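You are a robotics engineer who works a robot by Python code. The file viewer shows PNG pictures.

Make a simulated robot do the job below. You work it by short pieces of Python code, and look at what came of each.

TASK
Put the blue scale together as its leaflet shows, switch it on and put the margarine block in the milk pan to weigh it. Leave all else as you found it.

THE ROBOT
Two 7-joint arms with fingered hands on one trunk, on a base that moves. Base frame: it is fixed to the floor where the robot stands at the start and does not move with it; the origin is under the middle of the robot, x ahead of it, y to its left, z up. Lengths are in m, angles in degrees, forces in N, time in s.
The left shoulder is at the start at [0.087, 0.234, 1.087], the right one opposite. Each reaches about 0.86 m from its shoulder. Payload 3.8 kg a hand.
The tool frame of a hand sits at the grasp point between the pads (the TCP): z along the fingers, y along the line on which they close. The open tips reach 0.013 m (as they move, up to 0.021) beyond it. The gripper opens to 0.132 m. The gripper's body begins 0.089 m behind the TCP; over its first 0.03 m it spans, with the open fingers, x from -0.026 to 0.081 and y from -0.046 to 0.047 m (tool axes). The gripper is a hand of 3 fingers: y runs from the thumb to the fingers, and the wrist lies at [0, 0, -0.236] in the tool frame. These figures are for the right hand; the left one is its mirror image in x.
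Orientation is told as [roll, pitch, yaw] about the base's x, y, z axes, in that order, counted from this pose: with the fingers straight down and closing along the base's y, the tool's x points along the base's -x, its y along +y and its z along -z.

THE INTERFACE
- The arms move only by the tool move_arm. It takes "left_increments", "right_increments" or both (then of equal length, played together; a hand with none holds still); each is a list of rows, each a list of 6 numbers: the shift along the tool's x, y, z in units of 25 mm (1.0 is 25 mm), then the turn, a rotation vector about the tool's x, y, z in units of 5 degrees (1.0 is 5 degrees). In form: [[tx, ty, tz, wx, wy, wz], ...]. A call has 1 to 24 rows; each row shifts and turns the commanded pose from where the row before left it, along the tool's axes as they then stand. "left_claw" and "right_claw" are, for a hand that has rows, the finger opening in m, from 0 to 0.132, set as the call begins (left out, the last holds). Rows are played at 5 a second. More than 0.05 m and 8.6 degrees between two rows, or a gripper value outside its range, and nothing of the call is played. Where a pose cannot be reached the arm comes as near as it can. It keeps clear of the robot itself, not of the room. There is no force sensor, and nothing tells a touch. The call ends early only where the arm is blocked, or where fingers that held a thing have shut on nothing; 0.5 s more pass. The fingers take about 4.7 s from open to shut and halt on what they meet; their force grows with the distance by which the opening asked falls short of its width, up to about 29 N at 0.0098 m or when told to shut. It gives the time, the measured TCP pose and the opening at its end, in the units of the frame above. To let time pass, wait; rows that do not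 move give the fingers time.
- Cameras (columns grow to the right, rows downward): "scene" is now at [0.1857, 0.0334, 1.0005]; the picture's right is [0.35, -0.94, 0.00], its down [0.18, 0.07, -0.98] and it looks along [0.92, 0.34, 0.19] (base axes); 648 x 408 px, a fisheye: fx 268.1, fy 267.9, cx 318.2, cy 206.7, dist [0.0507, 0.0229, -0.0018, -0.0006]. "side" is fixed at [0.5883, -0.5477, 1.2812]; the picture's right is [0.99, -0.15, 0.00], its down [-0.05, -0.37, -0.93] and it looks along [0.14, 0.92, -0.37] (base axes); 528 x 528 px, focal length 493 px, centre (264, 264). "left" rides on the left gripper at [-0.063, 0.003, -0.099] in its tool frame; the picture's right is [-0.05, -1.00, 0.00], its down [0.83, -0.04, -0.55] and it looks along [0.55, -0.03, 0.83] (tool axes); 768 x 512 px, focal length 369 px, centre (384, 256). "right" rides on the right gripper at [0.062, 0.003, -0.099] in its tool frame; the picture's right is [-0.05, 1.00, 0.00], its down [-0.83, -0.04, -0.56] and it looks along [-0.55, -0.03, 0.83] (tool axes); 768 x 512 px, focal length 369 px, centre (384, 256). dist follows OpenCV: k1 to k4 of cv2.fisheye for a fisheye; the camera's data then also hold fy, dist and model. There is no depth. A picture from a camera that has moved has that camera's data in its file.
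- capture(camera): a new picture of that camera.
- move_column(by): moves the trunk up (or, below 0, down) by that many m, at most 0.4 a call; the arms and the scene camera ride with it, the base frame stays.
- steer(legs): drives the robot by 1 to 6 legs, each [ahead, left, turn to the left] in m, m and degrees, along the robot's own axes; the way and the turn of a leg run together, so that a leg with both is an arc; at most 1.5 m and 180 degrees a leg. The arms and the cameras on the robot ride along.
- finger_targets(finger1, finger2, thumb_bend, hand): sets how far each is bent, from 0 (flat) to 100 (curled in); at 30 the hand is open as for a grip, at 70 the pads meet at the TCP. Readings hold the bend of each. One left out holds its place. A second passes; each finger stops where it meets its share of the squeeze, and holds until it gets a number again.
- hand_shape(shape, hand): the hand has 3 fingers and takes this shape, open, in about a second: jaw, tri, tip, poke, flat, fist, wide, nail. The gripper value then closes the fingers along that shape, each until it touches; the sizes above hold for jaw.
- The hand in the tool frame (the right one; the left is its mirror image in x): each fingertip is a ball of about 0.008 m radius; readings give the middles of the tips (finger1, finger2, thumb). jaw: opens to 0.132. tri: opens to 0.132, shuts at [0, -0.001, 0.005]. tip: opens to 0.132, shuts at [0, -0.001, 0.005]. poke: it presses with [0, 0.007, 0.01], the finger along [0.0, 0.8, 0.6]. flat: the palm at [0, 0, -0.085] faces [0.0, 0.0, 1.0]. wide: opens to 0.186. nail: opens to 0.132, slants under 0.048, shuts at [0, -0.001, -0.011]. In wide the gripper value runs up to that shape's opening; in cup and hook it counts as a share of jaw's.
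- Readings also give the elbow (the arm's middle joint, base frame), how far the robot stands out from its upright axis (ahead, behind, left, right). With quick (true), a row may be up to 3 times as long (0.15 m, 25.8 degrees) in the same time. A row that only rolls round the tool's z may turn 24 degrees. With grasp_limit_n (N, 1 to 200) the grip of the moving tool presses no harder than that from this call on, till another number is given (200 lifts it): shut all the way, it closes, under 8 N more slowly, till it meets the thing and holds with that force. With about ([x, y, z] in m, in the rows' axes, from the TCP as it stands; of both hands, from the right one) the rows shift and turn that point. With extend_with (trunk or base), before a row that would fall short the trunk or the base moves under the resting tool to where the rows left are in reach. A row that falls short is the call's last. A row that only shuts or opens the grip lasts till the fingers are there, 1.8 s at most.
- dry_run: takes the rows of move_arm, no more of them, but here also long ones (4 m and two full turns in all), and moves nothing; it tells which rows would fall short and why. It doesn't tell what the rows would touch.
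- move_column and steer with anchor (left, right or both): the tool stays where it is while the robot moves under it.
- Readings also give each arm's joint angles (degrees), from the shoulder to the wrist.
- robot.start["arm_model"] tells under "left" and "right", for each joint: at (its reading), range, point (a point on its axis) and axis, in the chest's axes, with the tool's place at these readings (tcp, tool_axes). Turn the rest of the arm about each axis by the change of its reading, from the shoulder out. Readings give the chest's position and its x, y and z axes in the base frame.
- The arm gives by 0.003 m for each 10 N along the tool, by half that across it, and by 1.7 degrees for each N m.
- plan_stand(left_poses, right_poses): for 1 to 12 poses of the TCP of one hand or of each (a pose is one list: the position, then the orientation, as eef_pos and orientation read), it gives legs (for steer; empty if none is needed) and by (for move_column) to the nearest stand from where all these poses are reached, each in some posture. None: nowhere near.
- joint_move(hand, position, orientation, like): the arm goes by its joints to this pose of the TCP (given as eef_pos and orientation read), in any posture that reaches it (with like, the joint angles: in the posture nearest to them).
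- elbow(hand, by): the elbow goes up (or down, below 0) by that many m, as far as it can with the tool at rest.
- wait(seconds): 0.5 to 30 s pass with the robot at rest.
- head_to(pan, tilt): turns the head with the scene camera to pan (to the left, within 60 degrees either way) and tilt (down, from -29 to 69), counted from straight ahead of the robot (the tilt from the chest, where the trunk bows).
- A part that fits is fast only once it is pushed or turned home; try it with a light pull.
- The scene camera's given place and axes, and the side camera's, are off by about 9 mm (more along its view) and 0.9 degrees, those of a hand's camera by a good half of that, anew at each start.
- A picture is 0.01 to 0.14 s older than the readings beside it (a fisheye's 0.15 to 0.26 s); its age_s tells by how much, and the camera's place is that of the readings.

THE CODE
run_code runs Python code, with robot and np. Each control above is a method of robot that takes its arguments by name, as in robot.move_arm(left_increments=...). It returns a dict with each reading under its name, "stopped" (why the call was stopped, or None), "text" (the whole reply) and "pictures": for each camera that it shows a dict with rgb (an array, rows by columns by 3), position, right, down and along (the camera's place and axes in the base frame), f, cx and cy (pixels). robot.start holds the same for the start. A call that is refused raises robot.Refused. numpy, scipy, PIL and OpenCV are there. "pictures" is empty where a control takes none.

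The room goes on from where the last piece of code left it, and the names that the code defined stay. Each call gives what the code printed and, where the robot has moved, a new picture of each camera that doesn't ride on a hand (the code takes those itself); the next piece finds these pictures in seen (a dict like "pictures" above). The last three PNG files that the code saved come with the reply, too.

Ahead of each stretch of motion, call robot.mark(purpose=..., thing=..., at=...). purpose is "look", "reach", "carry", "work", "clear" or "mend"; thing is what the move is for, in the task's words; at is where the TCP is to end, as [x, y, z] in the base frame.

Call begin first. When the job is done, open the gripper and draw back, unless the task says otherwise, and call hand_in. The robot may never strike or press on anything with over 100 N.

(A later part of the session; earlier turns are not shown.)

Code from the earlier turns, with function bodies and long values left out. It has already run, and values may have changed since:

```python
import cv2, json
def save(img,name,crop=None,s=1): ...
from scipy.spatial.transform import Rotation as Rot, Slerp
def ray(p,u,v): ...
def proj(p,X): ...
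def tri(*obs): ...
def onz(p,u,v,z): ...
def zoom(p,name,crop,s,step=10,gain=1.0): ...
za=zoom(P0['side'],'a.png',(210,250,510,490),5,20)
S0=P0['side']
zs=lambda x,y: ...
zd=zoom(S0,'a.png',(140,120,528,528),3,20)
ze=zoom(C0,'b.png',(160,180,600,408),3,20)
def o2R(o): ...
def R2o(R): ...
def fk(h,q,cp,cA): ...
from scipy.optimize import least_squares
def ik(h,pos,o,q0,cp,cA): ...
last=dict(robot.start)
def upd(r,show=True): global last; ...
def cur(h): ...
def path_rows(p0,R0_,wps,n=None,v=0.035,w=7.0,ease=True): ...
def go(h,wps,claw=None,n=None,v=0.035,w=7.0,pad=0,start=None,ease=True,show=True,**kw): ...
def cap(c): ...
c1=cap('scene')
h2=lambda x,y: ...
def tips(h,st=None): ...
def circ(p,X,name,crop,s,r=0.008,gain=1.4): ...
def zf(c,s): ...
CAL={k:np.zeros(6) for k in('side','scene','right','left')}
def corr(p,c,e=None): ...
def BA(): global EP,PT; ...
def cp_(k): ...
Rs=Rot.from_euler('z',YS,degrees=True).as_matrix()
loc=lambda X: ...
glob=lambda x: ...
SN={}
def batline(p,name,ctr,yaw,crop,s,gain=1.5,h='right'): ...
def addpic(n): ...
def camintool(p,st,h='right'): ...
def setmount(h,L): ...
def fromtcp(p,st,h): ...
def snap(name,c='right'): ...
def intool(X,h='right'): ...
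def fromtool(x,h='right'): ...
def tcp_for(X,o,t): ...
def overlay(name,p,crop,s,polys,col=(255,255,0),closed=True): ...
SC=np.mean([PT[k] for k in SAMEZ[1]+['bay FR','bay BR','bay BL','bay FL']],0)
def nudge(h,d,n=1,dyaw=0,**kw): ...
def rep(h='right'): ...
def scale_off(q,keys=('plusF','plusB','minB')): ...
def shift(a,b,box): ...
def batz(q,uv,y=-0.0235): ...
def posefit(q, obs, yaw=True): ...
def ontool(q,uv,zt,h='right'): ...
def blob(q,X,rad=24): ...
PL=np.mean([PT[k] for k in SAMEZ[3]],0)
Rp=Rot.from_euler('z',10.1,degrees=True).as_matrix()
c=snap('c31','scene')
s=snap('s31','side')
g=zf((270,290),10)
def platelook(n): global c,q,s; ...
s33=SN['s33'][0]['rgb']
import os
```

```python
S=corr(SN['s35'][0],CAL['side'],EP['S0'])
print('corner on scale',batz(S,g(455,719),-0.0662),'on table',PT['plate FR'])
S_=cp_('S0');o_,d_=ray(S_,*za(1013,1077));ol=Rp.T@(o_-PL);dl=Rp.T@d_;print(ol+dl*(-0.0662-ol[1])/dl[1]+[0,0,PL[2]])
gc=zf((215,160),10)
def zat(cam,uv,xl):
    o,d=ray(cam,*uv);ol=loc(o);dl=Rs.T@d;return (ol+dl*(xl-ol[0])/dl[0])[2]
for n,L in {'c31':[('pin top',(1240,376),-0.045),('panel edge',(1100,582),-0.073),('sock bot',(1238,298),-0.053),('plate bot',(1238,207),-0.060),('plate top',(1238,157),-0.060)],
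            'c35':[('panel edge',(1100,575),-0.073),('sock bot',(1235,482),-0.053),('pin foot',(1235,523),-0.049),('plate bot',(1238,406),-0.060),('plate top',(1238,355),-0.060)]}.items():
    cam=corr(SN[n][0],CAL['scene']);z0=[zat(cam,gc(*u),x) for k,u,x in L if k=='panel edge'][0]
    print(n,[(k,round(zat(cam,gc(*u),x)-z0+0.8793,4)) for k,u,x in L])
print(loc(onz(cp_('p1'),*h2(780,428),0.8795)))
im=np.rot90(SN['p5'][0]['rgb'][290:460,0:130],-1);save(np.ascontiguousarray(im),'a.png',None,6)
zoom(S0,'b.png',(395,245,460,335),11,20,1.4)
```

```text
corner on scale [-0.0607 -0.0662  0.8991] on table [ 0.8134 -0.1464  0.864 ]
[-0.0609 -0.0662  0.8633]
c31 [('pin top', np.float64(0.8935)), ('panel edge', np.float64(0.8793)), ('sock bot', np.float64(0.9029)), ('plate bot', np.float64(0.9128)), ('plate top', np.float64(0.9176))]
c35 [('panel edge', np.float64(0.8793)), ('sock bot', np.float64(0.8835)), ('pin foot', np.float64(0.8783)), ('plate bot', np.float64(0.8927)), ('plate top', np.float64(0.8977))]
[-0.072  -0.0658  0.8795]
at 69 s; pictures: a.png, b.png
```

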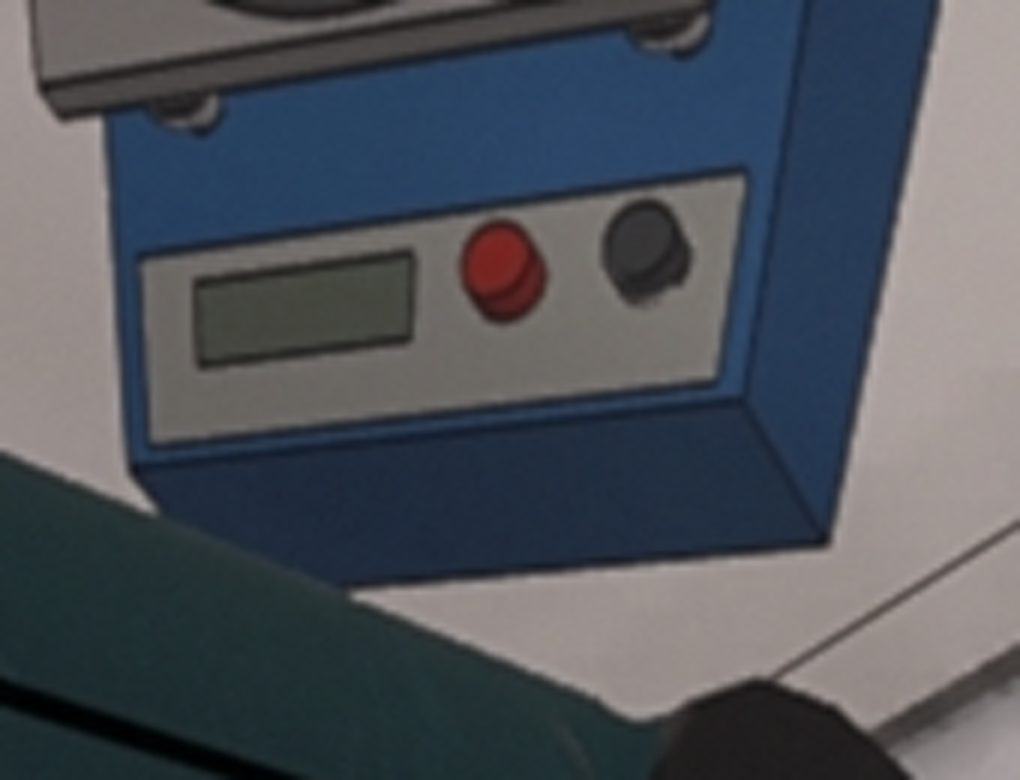

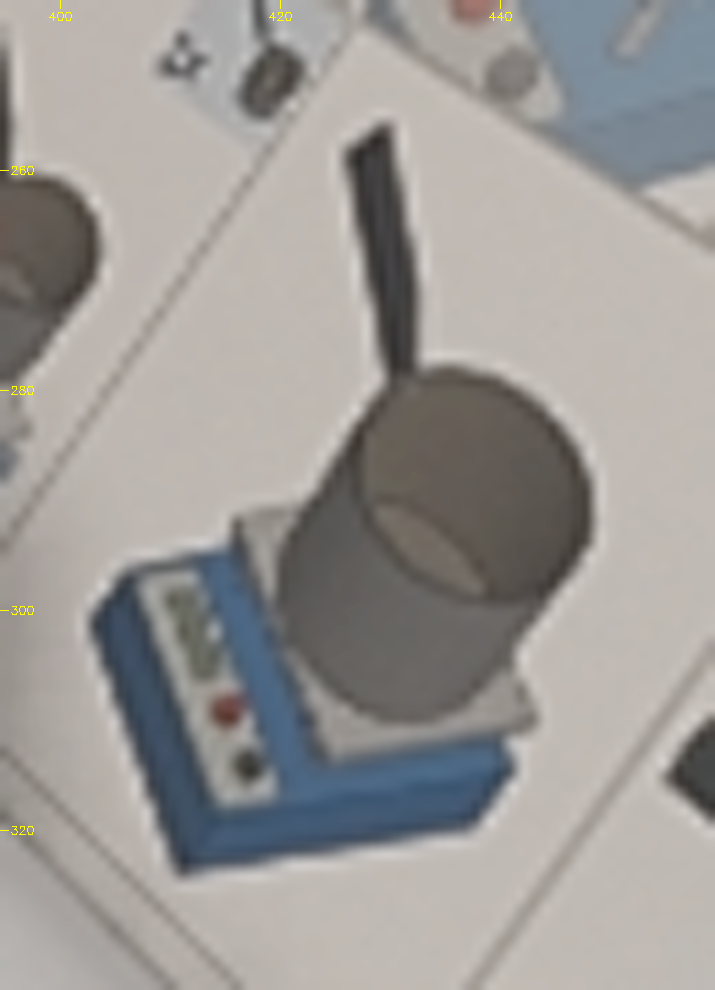

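```python
robot.mark(purpose='work',thing='weighing plate',at=[SC[0],SC[1],0.910])
upd(robot.move_arm(right_increments=[[0]*6],right_claw=0.10,grasp_limit_n=200),False);rep()
nudge('right',[0,0,0.003],n=2);rep()
platelook('37');os.remove('a.png')
print('scale',shift(s33,s['rgb'],(270,372,330,396)),shift(s33,s['rgb'],(375,364,405,386)))
zoom(c,'b.png',(190,160,385,275),8,20,1.6)
```

```text
69.8 None [0.7944, 0.091, 0.898] loc [-0.0012  0.0005  0.898 ] [-0.1, -0.3, 93.7] 0.1204 [[0.0117, 0.066, 0.0066], [-0.0121, 0.0663, 0.0055], [-0.0001, -0.0683, 0.0052]]
70.7 None [0.7943, 0.0908, 0.9017] loc [-0.0014  0.0003  0.9017] [-0.1, -0.3, 93.7] 0.1193 [[0.0117, 0.066, 0.0066], [-0.0122, 0.0674, 0.0056], [-0.0001, -0.0683, 0.0052]]
scale [0.0014 0.0011] [ 0.0728 -0.1006]
at 71 s; pictures: scene, side, c.png, b.png
```

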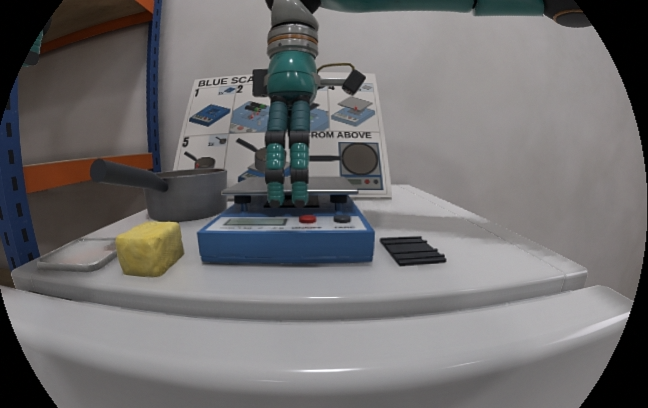

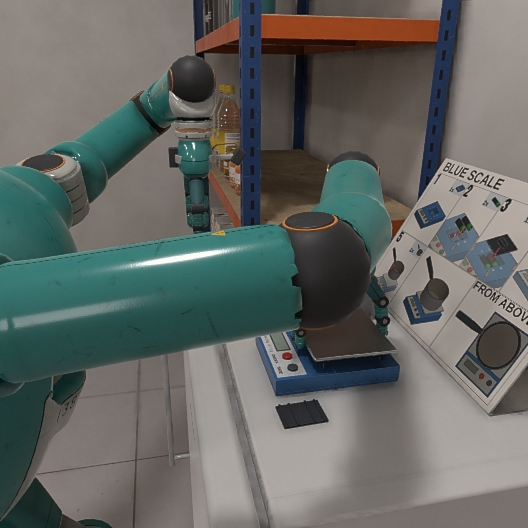

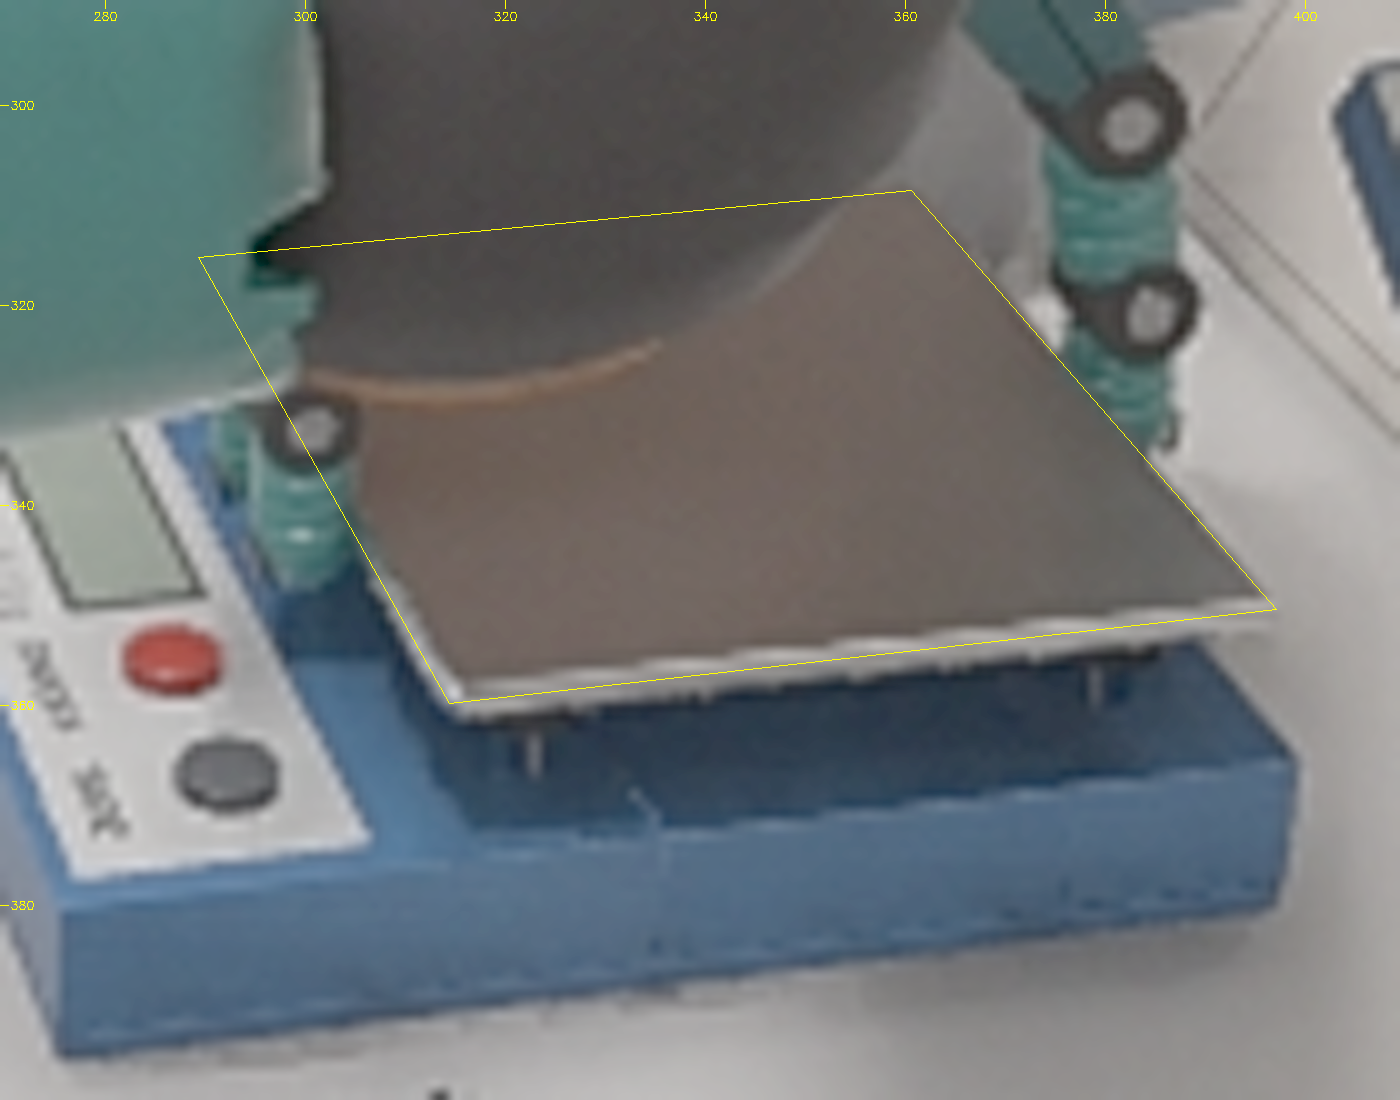

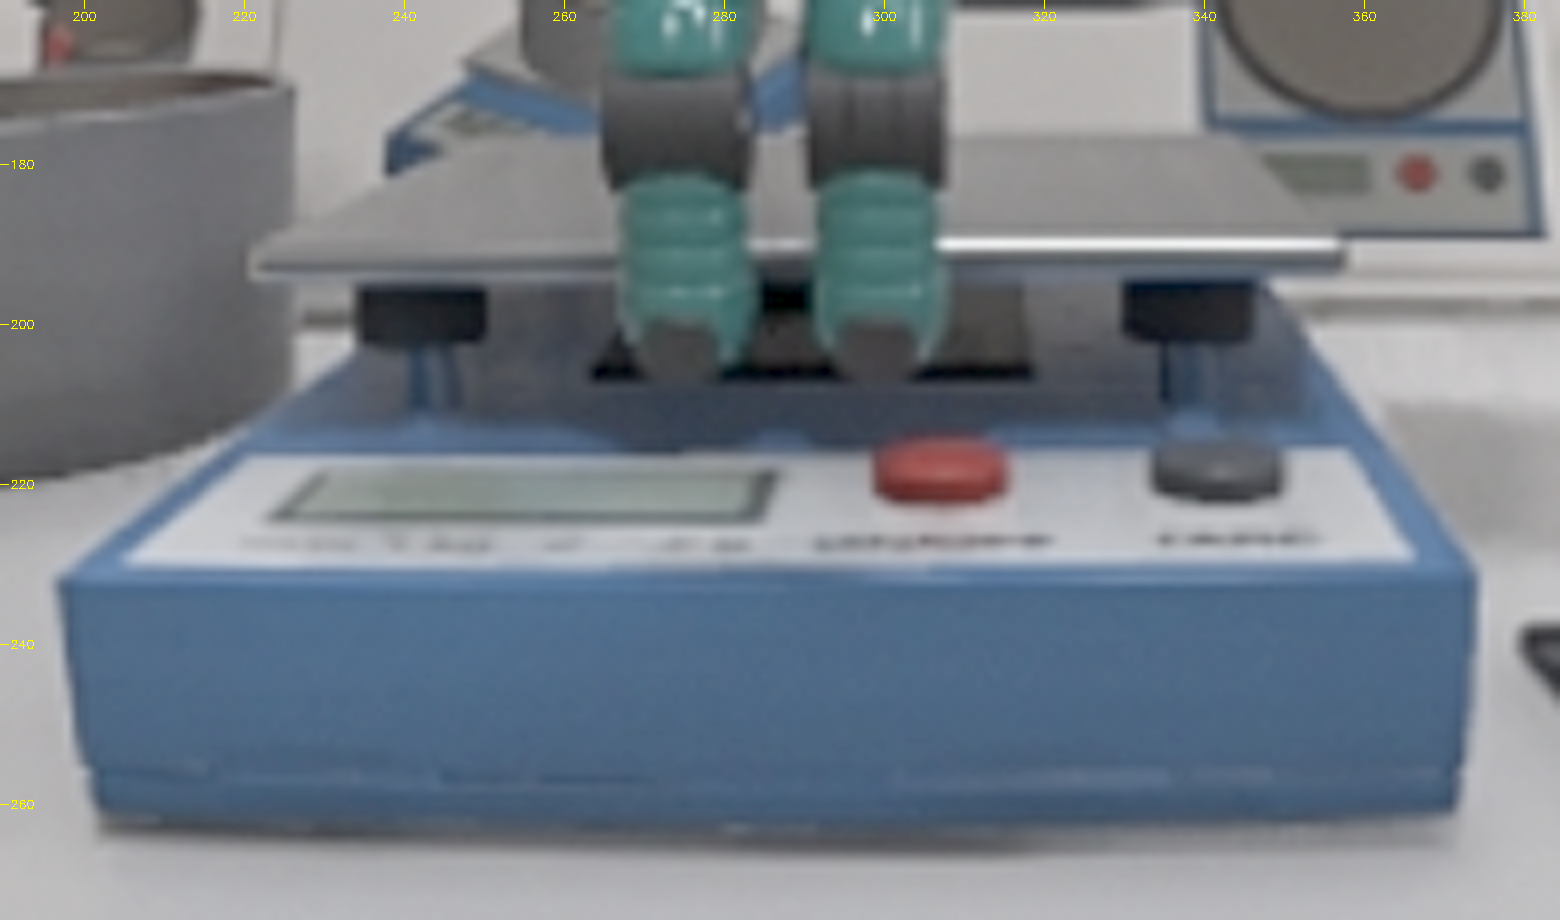

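```python
s35=SN['s35'][0]['rgb']
def plateh():
    A=cv2.cvtColor(s35,cv2.COLOR_RGB2GRAY).astype(float);out=[]
    B=np.mean([cv2.cvtColor(cap('side')['rgb'],cv2.COLOR_RGB2GRAY).astype(float) for _ in range(2)],0)
    def edge(I,u):
        v0=int(364.5-(u-314)*0.112);col=I[v0-11:v0+5,u];i=np.argmax(col);lo=col[i:].min();th=(col[i]+lo)/2
        j=i+np.argmax(col[i:]<th);return v0-11+j-1+(col[j-1]-th)/(col[j-1]-col[j])
    for rg in(range(318,345),range(360,385)): out.append(np.mean([edge(A,u)-edge(B,u) for u in rg])/0.62)
    return np.round(out,2)
print('now',plateh())
nudge('right',[0,0,0.009],n=3);rep();print(plateh())
robot.mark(purpose='work',thing='weighing plate',at=[SC[0],SC[1],0.896])
nudge('right',[0,0,-0.0125],n=5);rep();print('1.5 mm above the seat by command:',plateh())
platelook('38');os.remove('a.png')
```

```text
now [4.78 4.44]
71.6 None [0.794, 0.0911, 0.9124] loc [-0.0016  0.0006  0.9124] [-0.1, -0.3, 93.7] 0.1193 [[0.0117, 0.066, 0.0066], [-0.0122, 0.0674, 0.0056], [-0.0001, -0.0683, 0.0052]]
[13.68 13.32]
73.1 None [0.7951, 0.0902, 0.8995] loc [-0.0006 -0.0003  0.8995] [0.0, -0.3, 93.8] 0.1192 [[0.0117, 0.066, 0.0066], [-0.0122, 0.0674, 0.0056], [-0.0001, -0.0683, 0.0052]]
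1.5 mm above the seat by command: [2.3  2.16]
at 73 s; pictures: scene, side, b.png, c.png
```

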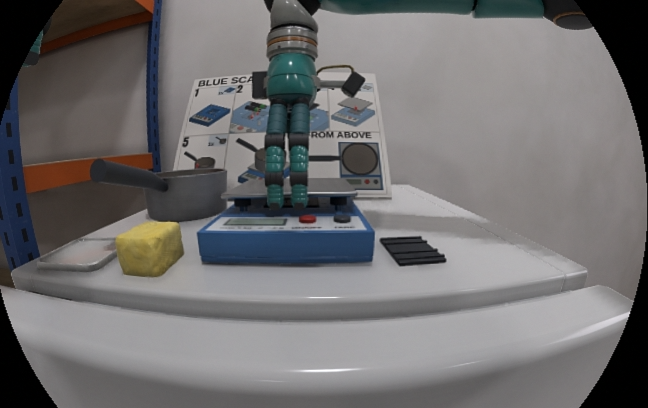

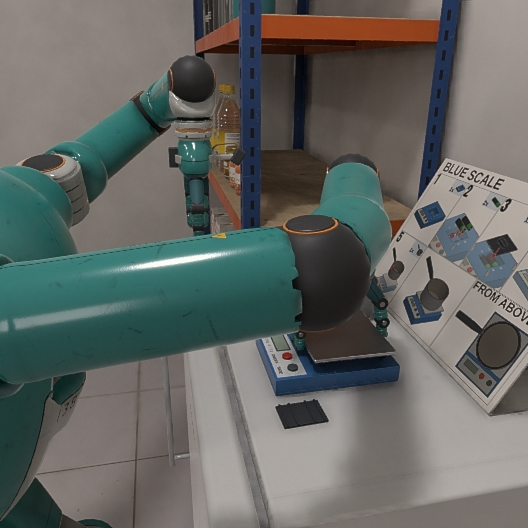

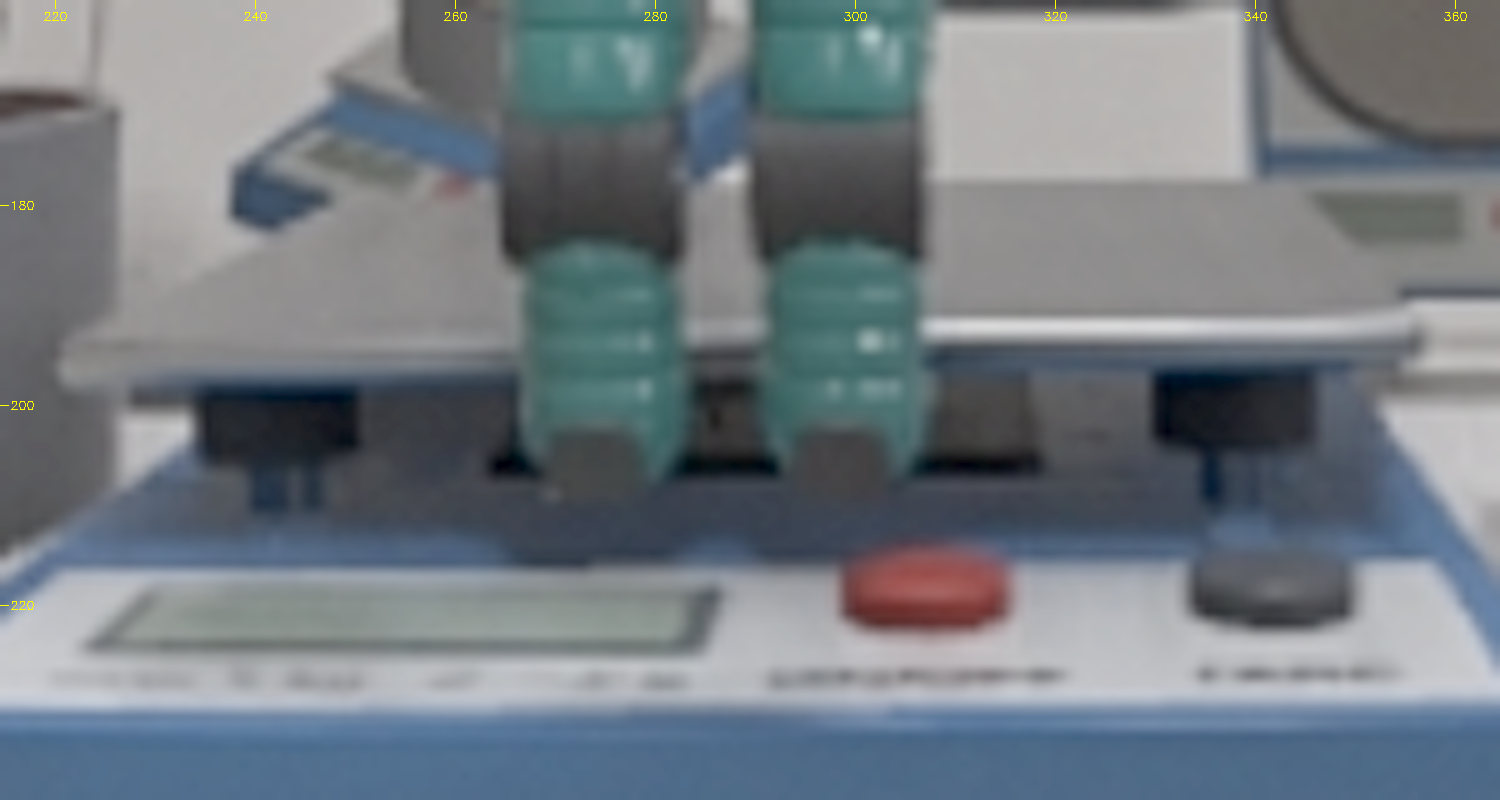

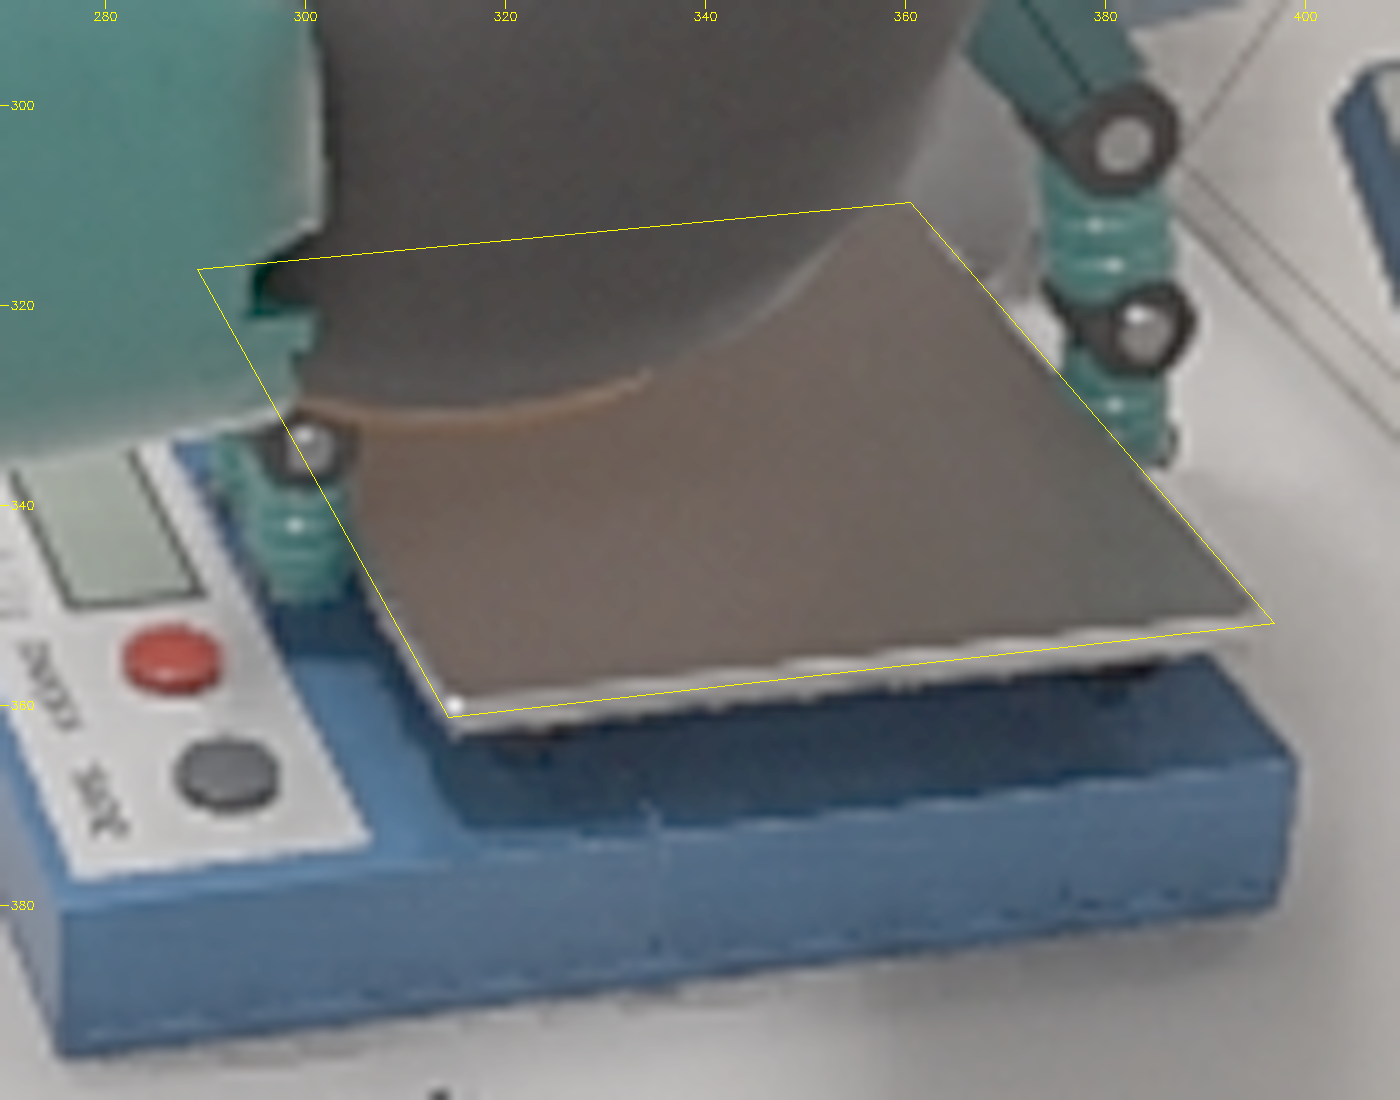

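```python
nudge('right',[0,0,-0.0022],n=1);rep();print('at the seat by command:',plateh())
nudge('right',[0,0,-0.0078],n=4);rep();print('pressed:',plateh())
platelook('39');os.remove('a.png')
```

```text
73.5 None [0.7943, 0.0907, 0.8979] loc [-0.0014  0.0002  0.8979] [-0.1, -0.3, 93.7] 0.1192 [[0.0117, 0.066, 0.0066], [-0.0122, 0.0674, 0.0056], [-0.0001, -0.0683, 0.0052]]
at the seat by command: [0.46 0.47]
74.5 None [0.7947, 0.0908, 0.8966] loc [-0.001   0.0003  0.8966] [-0.1, -0.4, 93.7] 0.1185 [[0.0117, 0.066, 0.0066], [-0.0122, 0.0674, 0.0056], [-0.0001, -0.0683, 0.0052]]
pressed: [0.25 0.48]
at 75 s; pictures: scene, side, b.png, c.png
```

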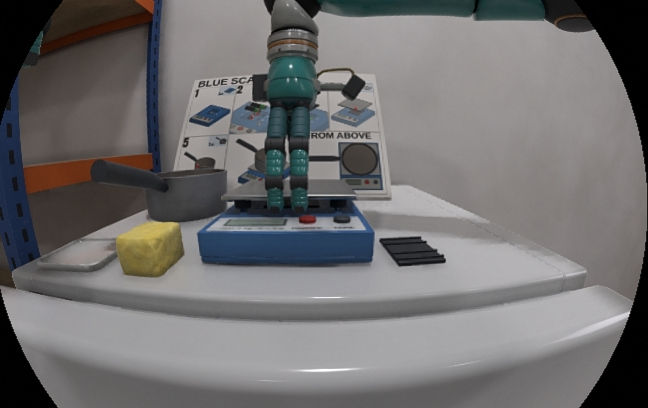

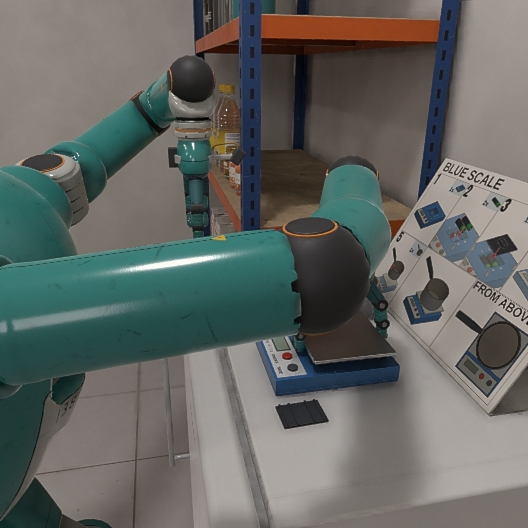

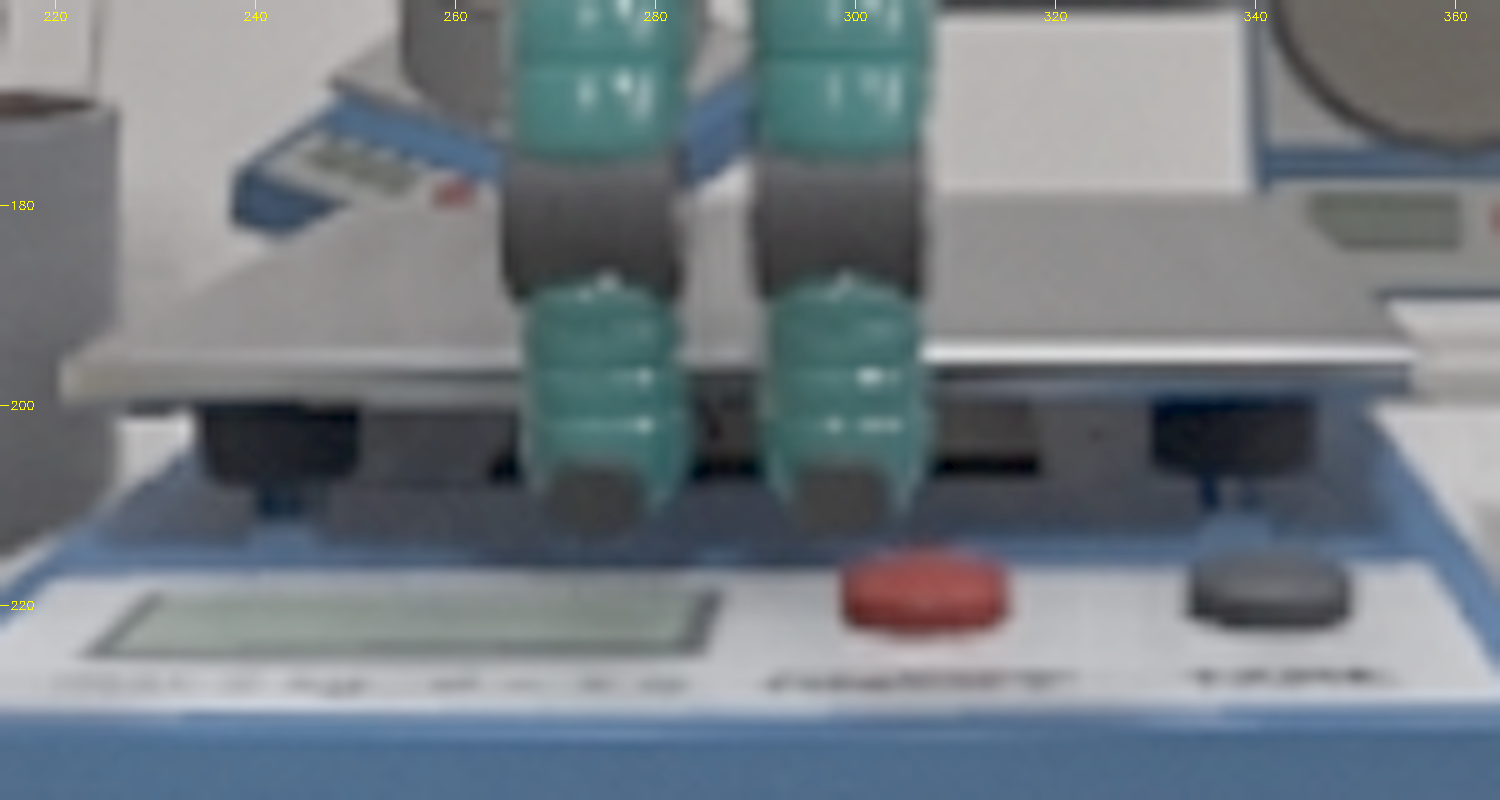

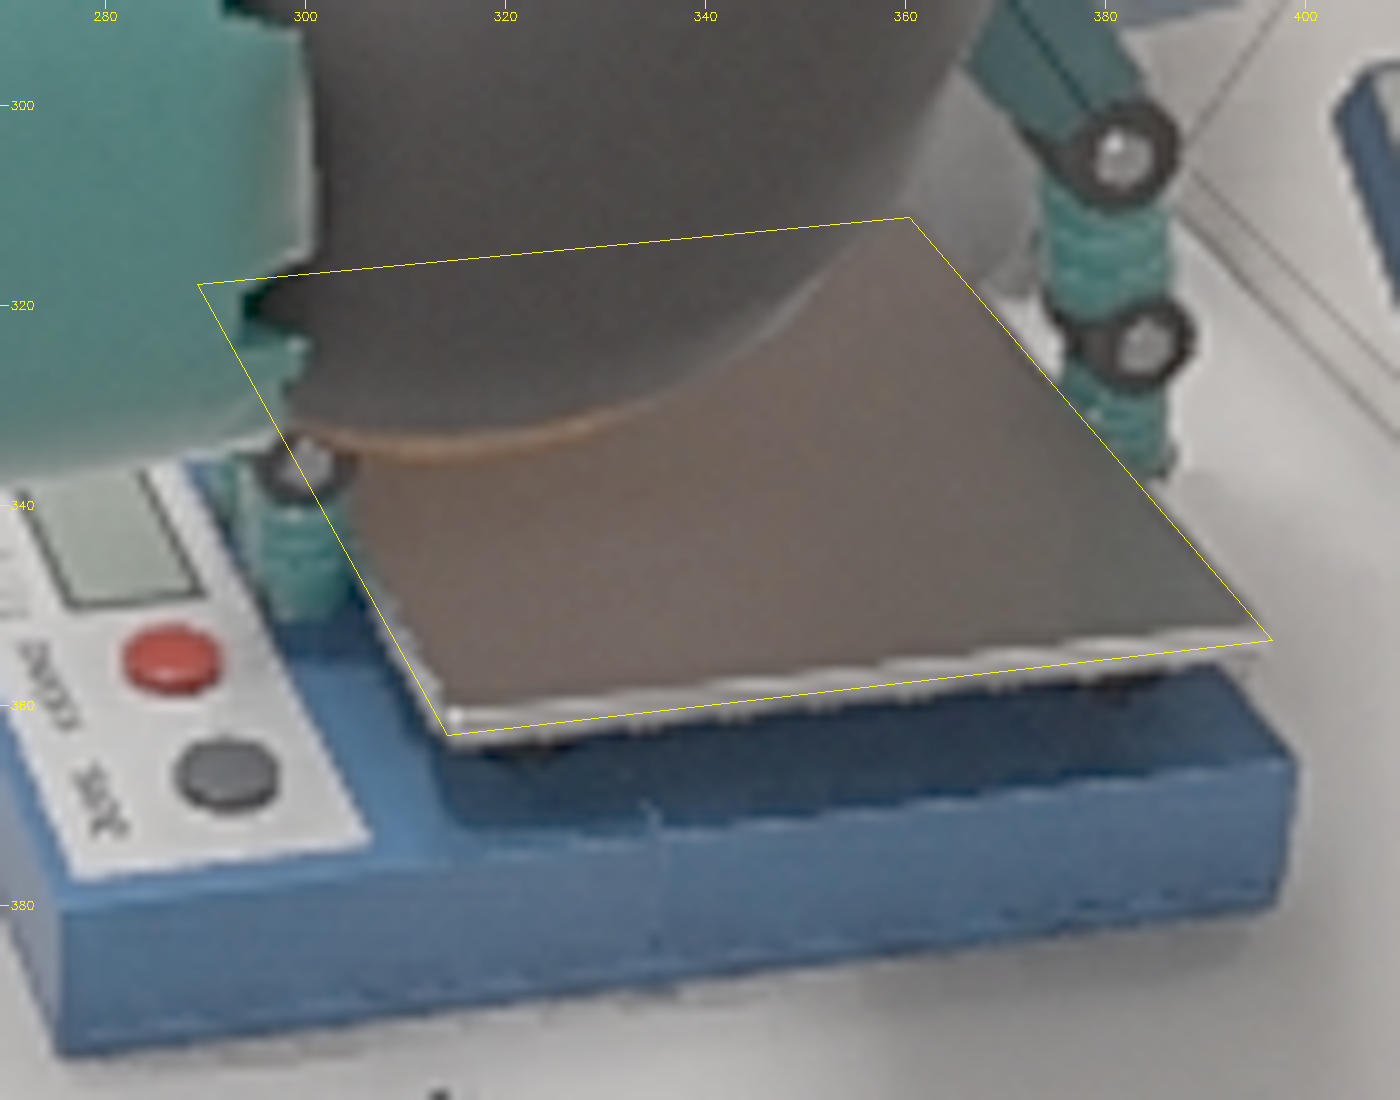

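```python
zoom(cp_('p1'),'a.png',(180,335,500,505),5,20,1.4)
zoom(c1,'b.png',(70,140,240,290),8,20,1.4)
zoom(S0,'c.png',(215,255,390,345),9,20,1.4)
```

```text
at 75 s; pictures: a.png, b.png, c.png
```

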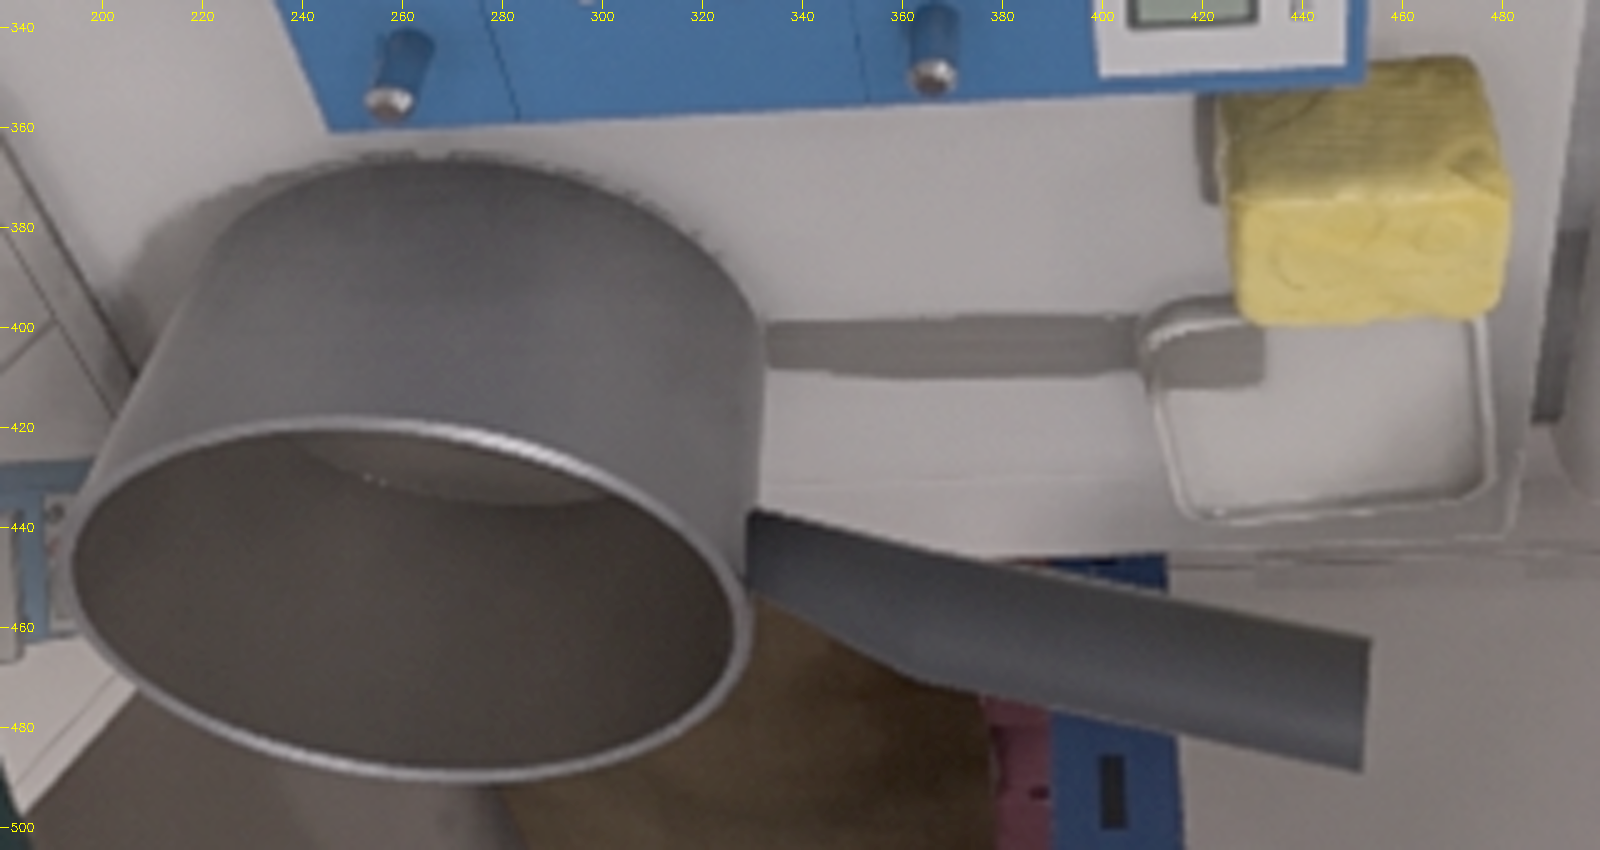

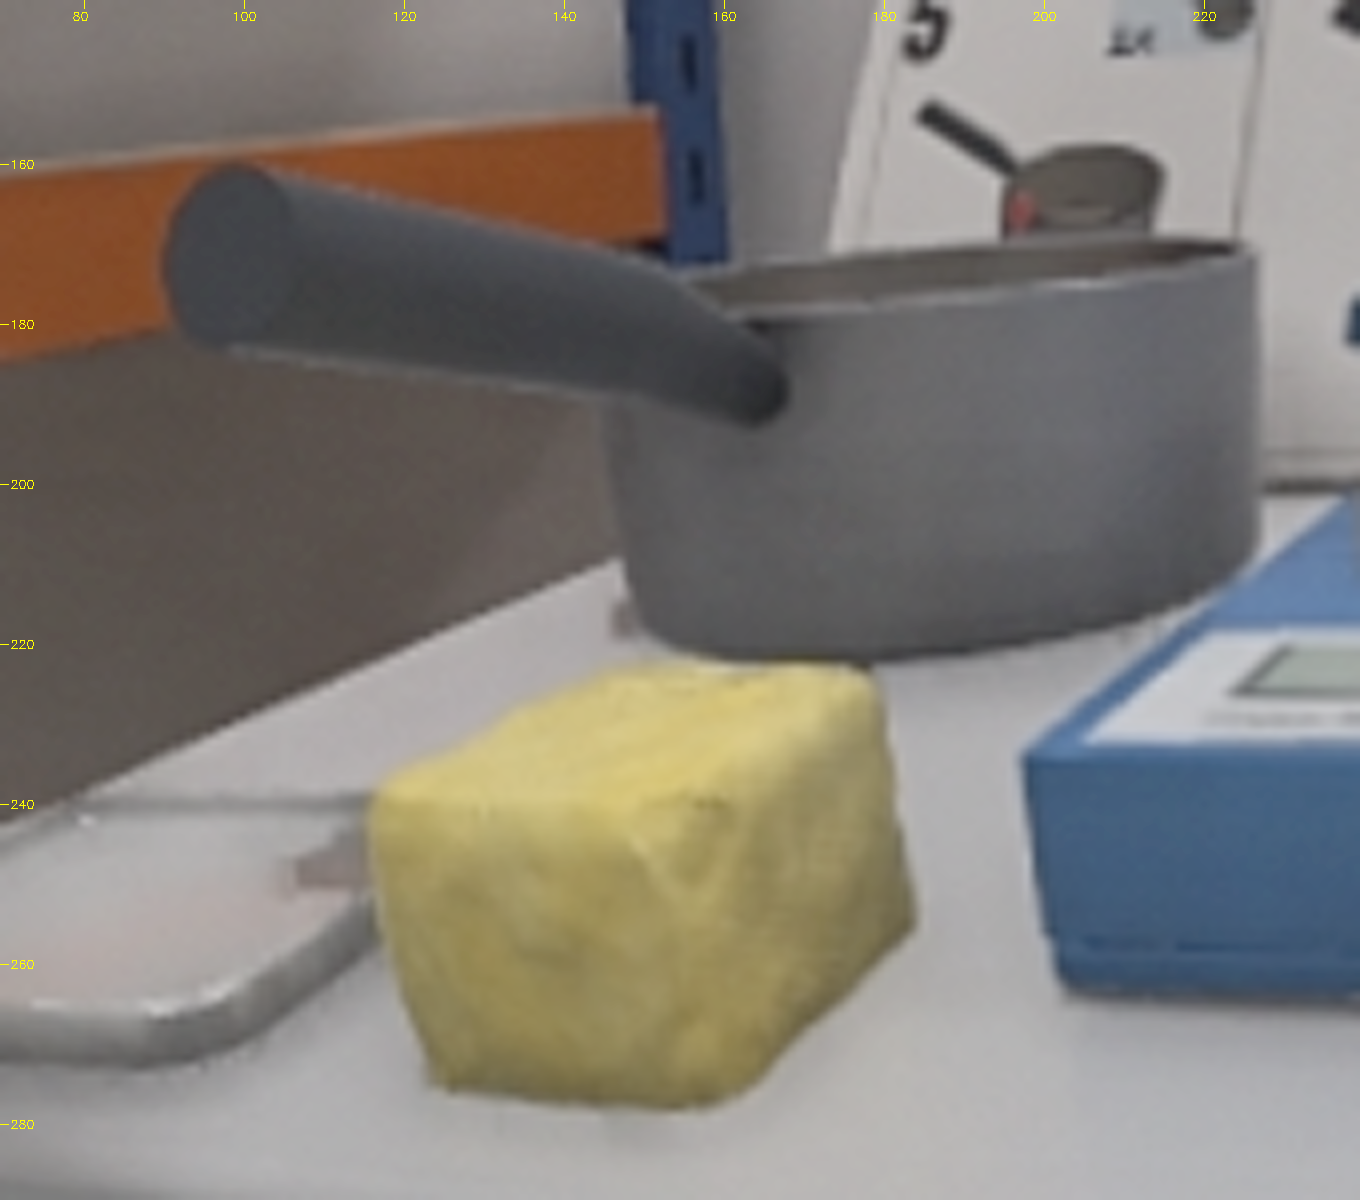

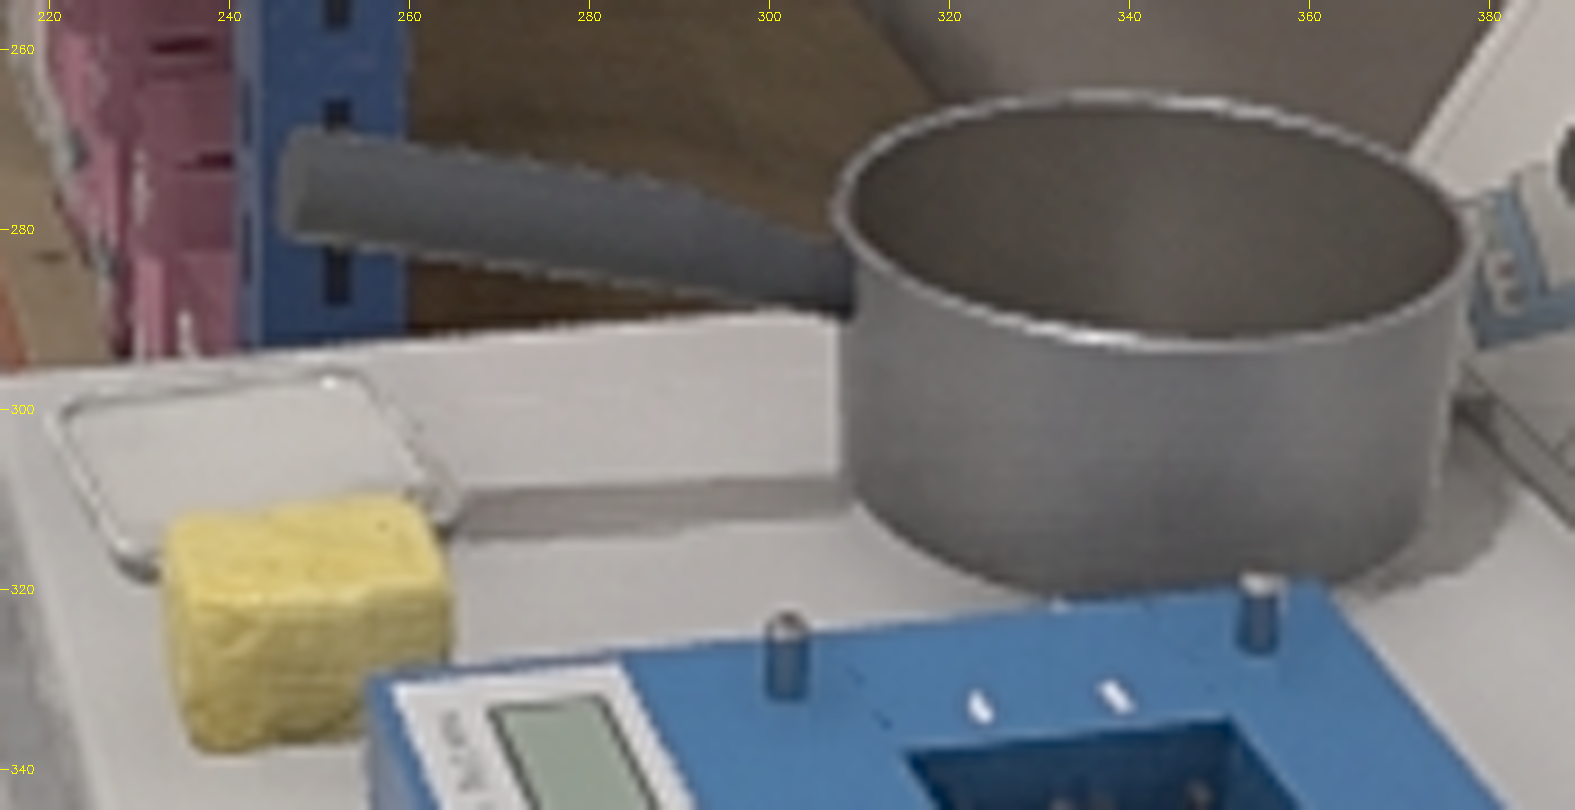

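```python
ga=zf((180,335),5);gb=zf((70,140),8);gs=zf((215,255),9);Q1=cp_('p1');S=cp_('S0');C1=cp_('c1')
ra=[(Q1,ga(*u)) for u in[(68,560),(350,423),(540,452),(743,620),(480,776),(250,742),(150,470),(690,715)]]+[(S,gs(*u)) for u in[(838,208),(1120,94),(1474,240),(1220,345),(1050,330),(1350,135)]]
s_=least_squares(lambda x:[np.linalg.norm(onz(p,*u,x[2])[:2]-x[:2])-x[3] for p,u in ra],[0.85,0.27,0.915,0.06]);print('rim',s_.x,np.abs(s_.fun).max());RIM=s_.x
HE,e=tri((Q1,*ga(1368,705)),(C1,*gb(228,258)),(S,*gs(293,183)));print('end',HE,e)
HR,e=tri((Q1,*ga(748,552)),(C1,*gb(757,386)),(S,*gs(852,281)));print('root',HR,e)
d=HE-HR;print('len',np.linalg.norm(d),'yaw',np.degrees(np.arctan2(-d[1],-d[0])),'rise',np.degrees(np.arcsin(d[2]/np.linalg.norm(d))),'from ctr',np.degrees(np.arctan2(*(RIM[:2]-HE[:2])[::-1])))
print('dia',np.linalg.norm(np.cross(ray(Q1,*ga(1372,638))[1],ray(Q1,*ga(1363,772))[1]))*np.linalg.norm(HE-Q1['position']))
for a,b,c_ in [((1500,312),(372,785),(168,518)),((1238,325),(620,662),(415,493)),((1225,198),(880,672),(452,585))]: print(tri((Q1,*ga(*a)),(C1,*gb(*b)),(S,*gs(*c_))))
print([onz(C1,*gb(*u),0.85) for u in[(430,1088),(735,1105),(918,930)]])
cp=np.array(last['chest position']);cA=last['chest axes']
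for pos,o in [([0.745,0.265,0.925],[0,0,2]),([0.77,0.24,1.0],[0,0,-40]),([0.788,0.195,0.975],[0,0,-86]),([0.67,0.205,0.875],[0,0,0]),([0.795,0.09,0.925],[0,0,0])]:
    qq,e,el=ik('left',np.array(pos),o,np.array(last['left_joint angles']),cp,cA);print(pos,o,qq.round(),round(e,2),el)
```

```text
rim [0.8526 0.2725 0.9102 0.0652] 0.002173103054520273
end [0.6703 0.2529 0.934 ] [0.0005, 0.0004, 0.0002]
root [0.7867 0.2622 0.9015] [0.0008, 0.0014, 0.0009]
len 0.12115495118706263 yaw 4.576981854244977 rise 15.541864703180813 from ctr 6.148166769411817
dia 0.020918666130575532
(array([0.6417, 0.2115, 0.8831]), [0.0, 0.0002, 0.0002])
(array([0.6907, 0.2178, 0.8819]), [0.0002, 0.0001, 0.0003])
(array([0.6942, 0.1828, 0.8804]), [0.0012, 0.0004, 0.0013])
[array([0.642 , 0.2134, 0.85  ]), array([0.6467, 0.1768, 0.85  ]), array([0.6918, 0.181 , 0.85  ])]
[0.745, 0.265, 0.925] [0, 0, 2] [107.  76. -65. 111. -80.  95. -27.] 0.0 [0.5745 0.509  1.132 ]
[0.77, 0.24, 1.0] [0, 0, -40] [115.  69. -62. 100. -76. 105. -70.] 0.0 [0.6016 0.4733 1.1545]
[0.788, 0.195, 0.975] [0, 0, -86] [ 115.   61.  -63.   96.  -80.  103. -113.] 0.0 [0.6286 0.4383 1.1417]
[0.67, 0.205, 0.875] [0, 0, 0] [104.  71. -67. 128. -84.  90.  -9.] 0.0 [0.5927 0.4939 1.1098]
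[0.795, 0.09, 0.925] [0, 0, 0] [118.  46. -72.  89. -82.  95. -21.] 0.0 [0.6636 0.3573 1.1337]
at 75 s; pictures: none, as the robot has not moved
```

```python
for sub in (ra[:8],ra[8:]):
    for z in (0.910,0.912):
        s_=least_squares(lambda x:[np.linalg.norm(onz(p,*u,z)[:2]-x[:2])-x[2] for p,u in sub],[0.85,0.27,0.06]);print(z,s_.x,s_.fun.round(4))
for u in [(1257,256),(603,400)]:
    o_,d_=ray(C1,*gb(*u));n_=np.array([-d_[1],d_[0]]);n_/=np.linalg.norm(n_);print('side dist',n_@(RIM[:2]-o_[:2]))
C0c=cp_('C0')
print('post',tri((S,*zd(360,322)),(C0c,*ze(181,278))),tri((S,*zd(303,312)),(C0c,*ze(118,276))),tri((S,*zd(314,320)),(C0c,*ze(156,277))))
PC=np.array([0.8515,0.270]);YP=5.3
W=[([0.80,0.27,0.985],[0,0,YP]),([PC[0],PC[1],0.95],[0,0,YP]),([PC[0],PC[1],0.905],[0,0,YP]),([PC[0],PC[1],0.975],[0,0,YP]),([SC[0],SC[1],0.975],[0,0,-85.7]),([SC[0],SC[1],0.955],[0,0,-85.7]),([SC[0],SC[1],1.0],[0,0,-85.7]),([0.645,0.072,0.99],[15,0,-85.7])]
Rb=Rot.from_euler('x',15,degrees=True).as_matrix()@o2R([0,0,-85.7]);W[-1]=(W[-1][0],Rb);W.append(([0.645,0.072,0.895],Rb))
rows=[];p,R=cur('left')
for w_ in W:
    rows+=path_rows(p,R,[w_],n=1);p=np.array(w_[0]);R=o2R(w_[1]) if np.shape(w_[1])==(3,) else w_[1]
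print(robot.dry_run(left_increments=rows[:4])['text'])
```

```text
0.91 [0.8522 0.2727 0.0649] [-0.      0.0004  0.0011  0.0004 -0.0002  0.0014 -0.0018 -0.0014]
0.912 [0.851  0.2689 0.0642] [-0.      0.0004  0.0011  0.0004 -0.0002  0.0014 -0.0017 -0.0014]
0.91 [0.8532 0.2732 0.0656] [ 0.0001 -0.0001  0.0002 -0.0003  0.0001 -0.0001]
0.912 [0.8517 0.2687 0.0653] [ 0.0001 -0.0001  0.0002 -0.0003  0.0001 -0.0001]
side dist 0.06977516705515609
side dist -0.058614456320443056
post (array([0.7237, 0.4858, 0.9465]), [0.001, 0.001]) (array([0.6844, 0.519 , 0.9464]), [0.0001, 0.0001]) (array([0.6895, 0.4826, 0.9495]), [0.0017, 0.0017])
every row is in reach
left fingertips at the last pose, as now bent (base frame): [[0.86, 0.314, 0.969], [0.836, 0.312, 0.969], [0.856, 0.226, 0.97]]
at 75 s; pictures: scene, side
```

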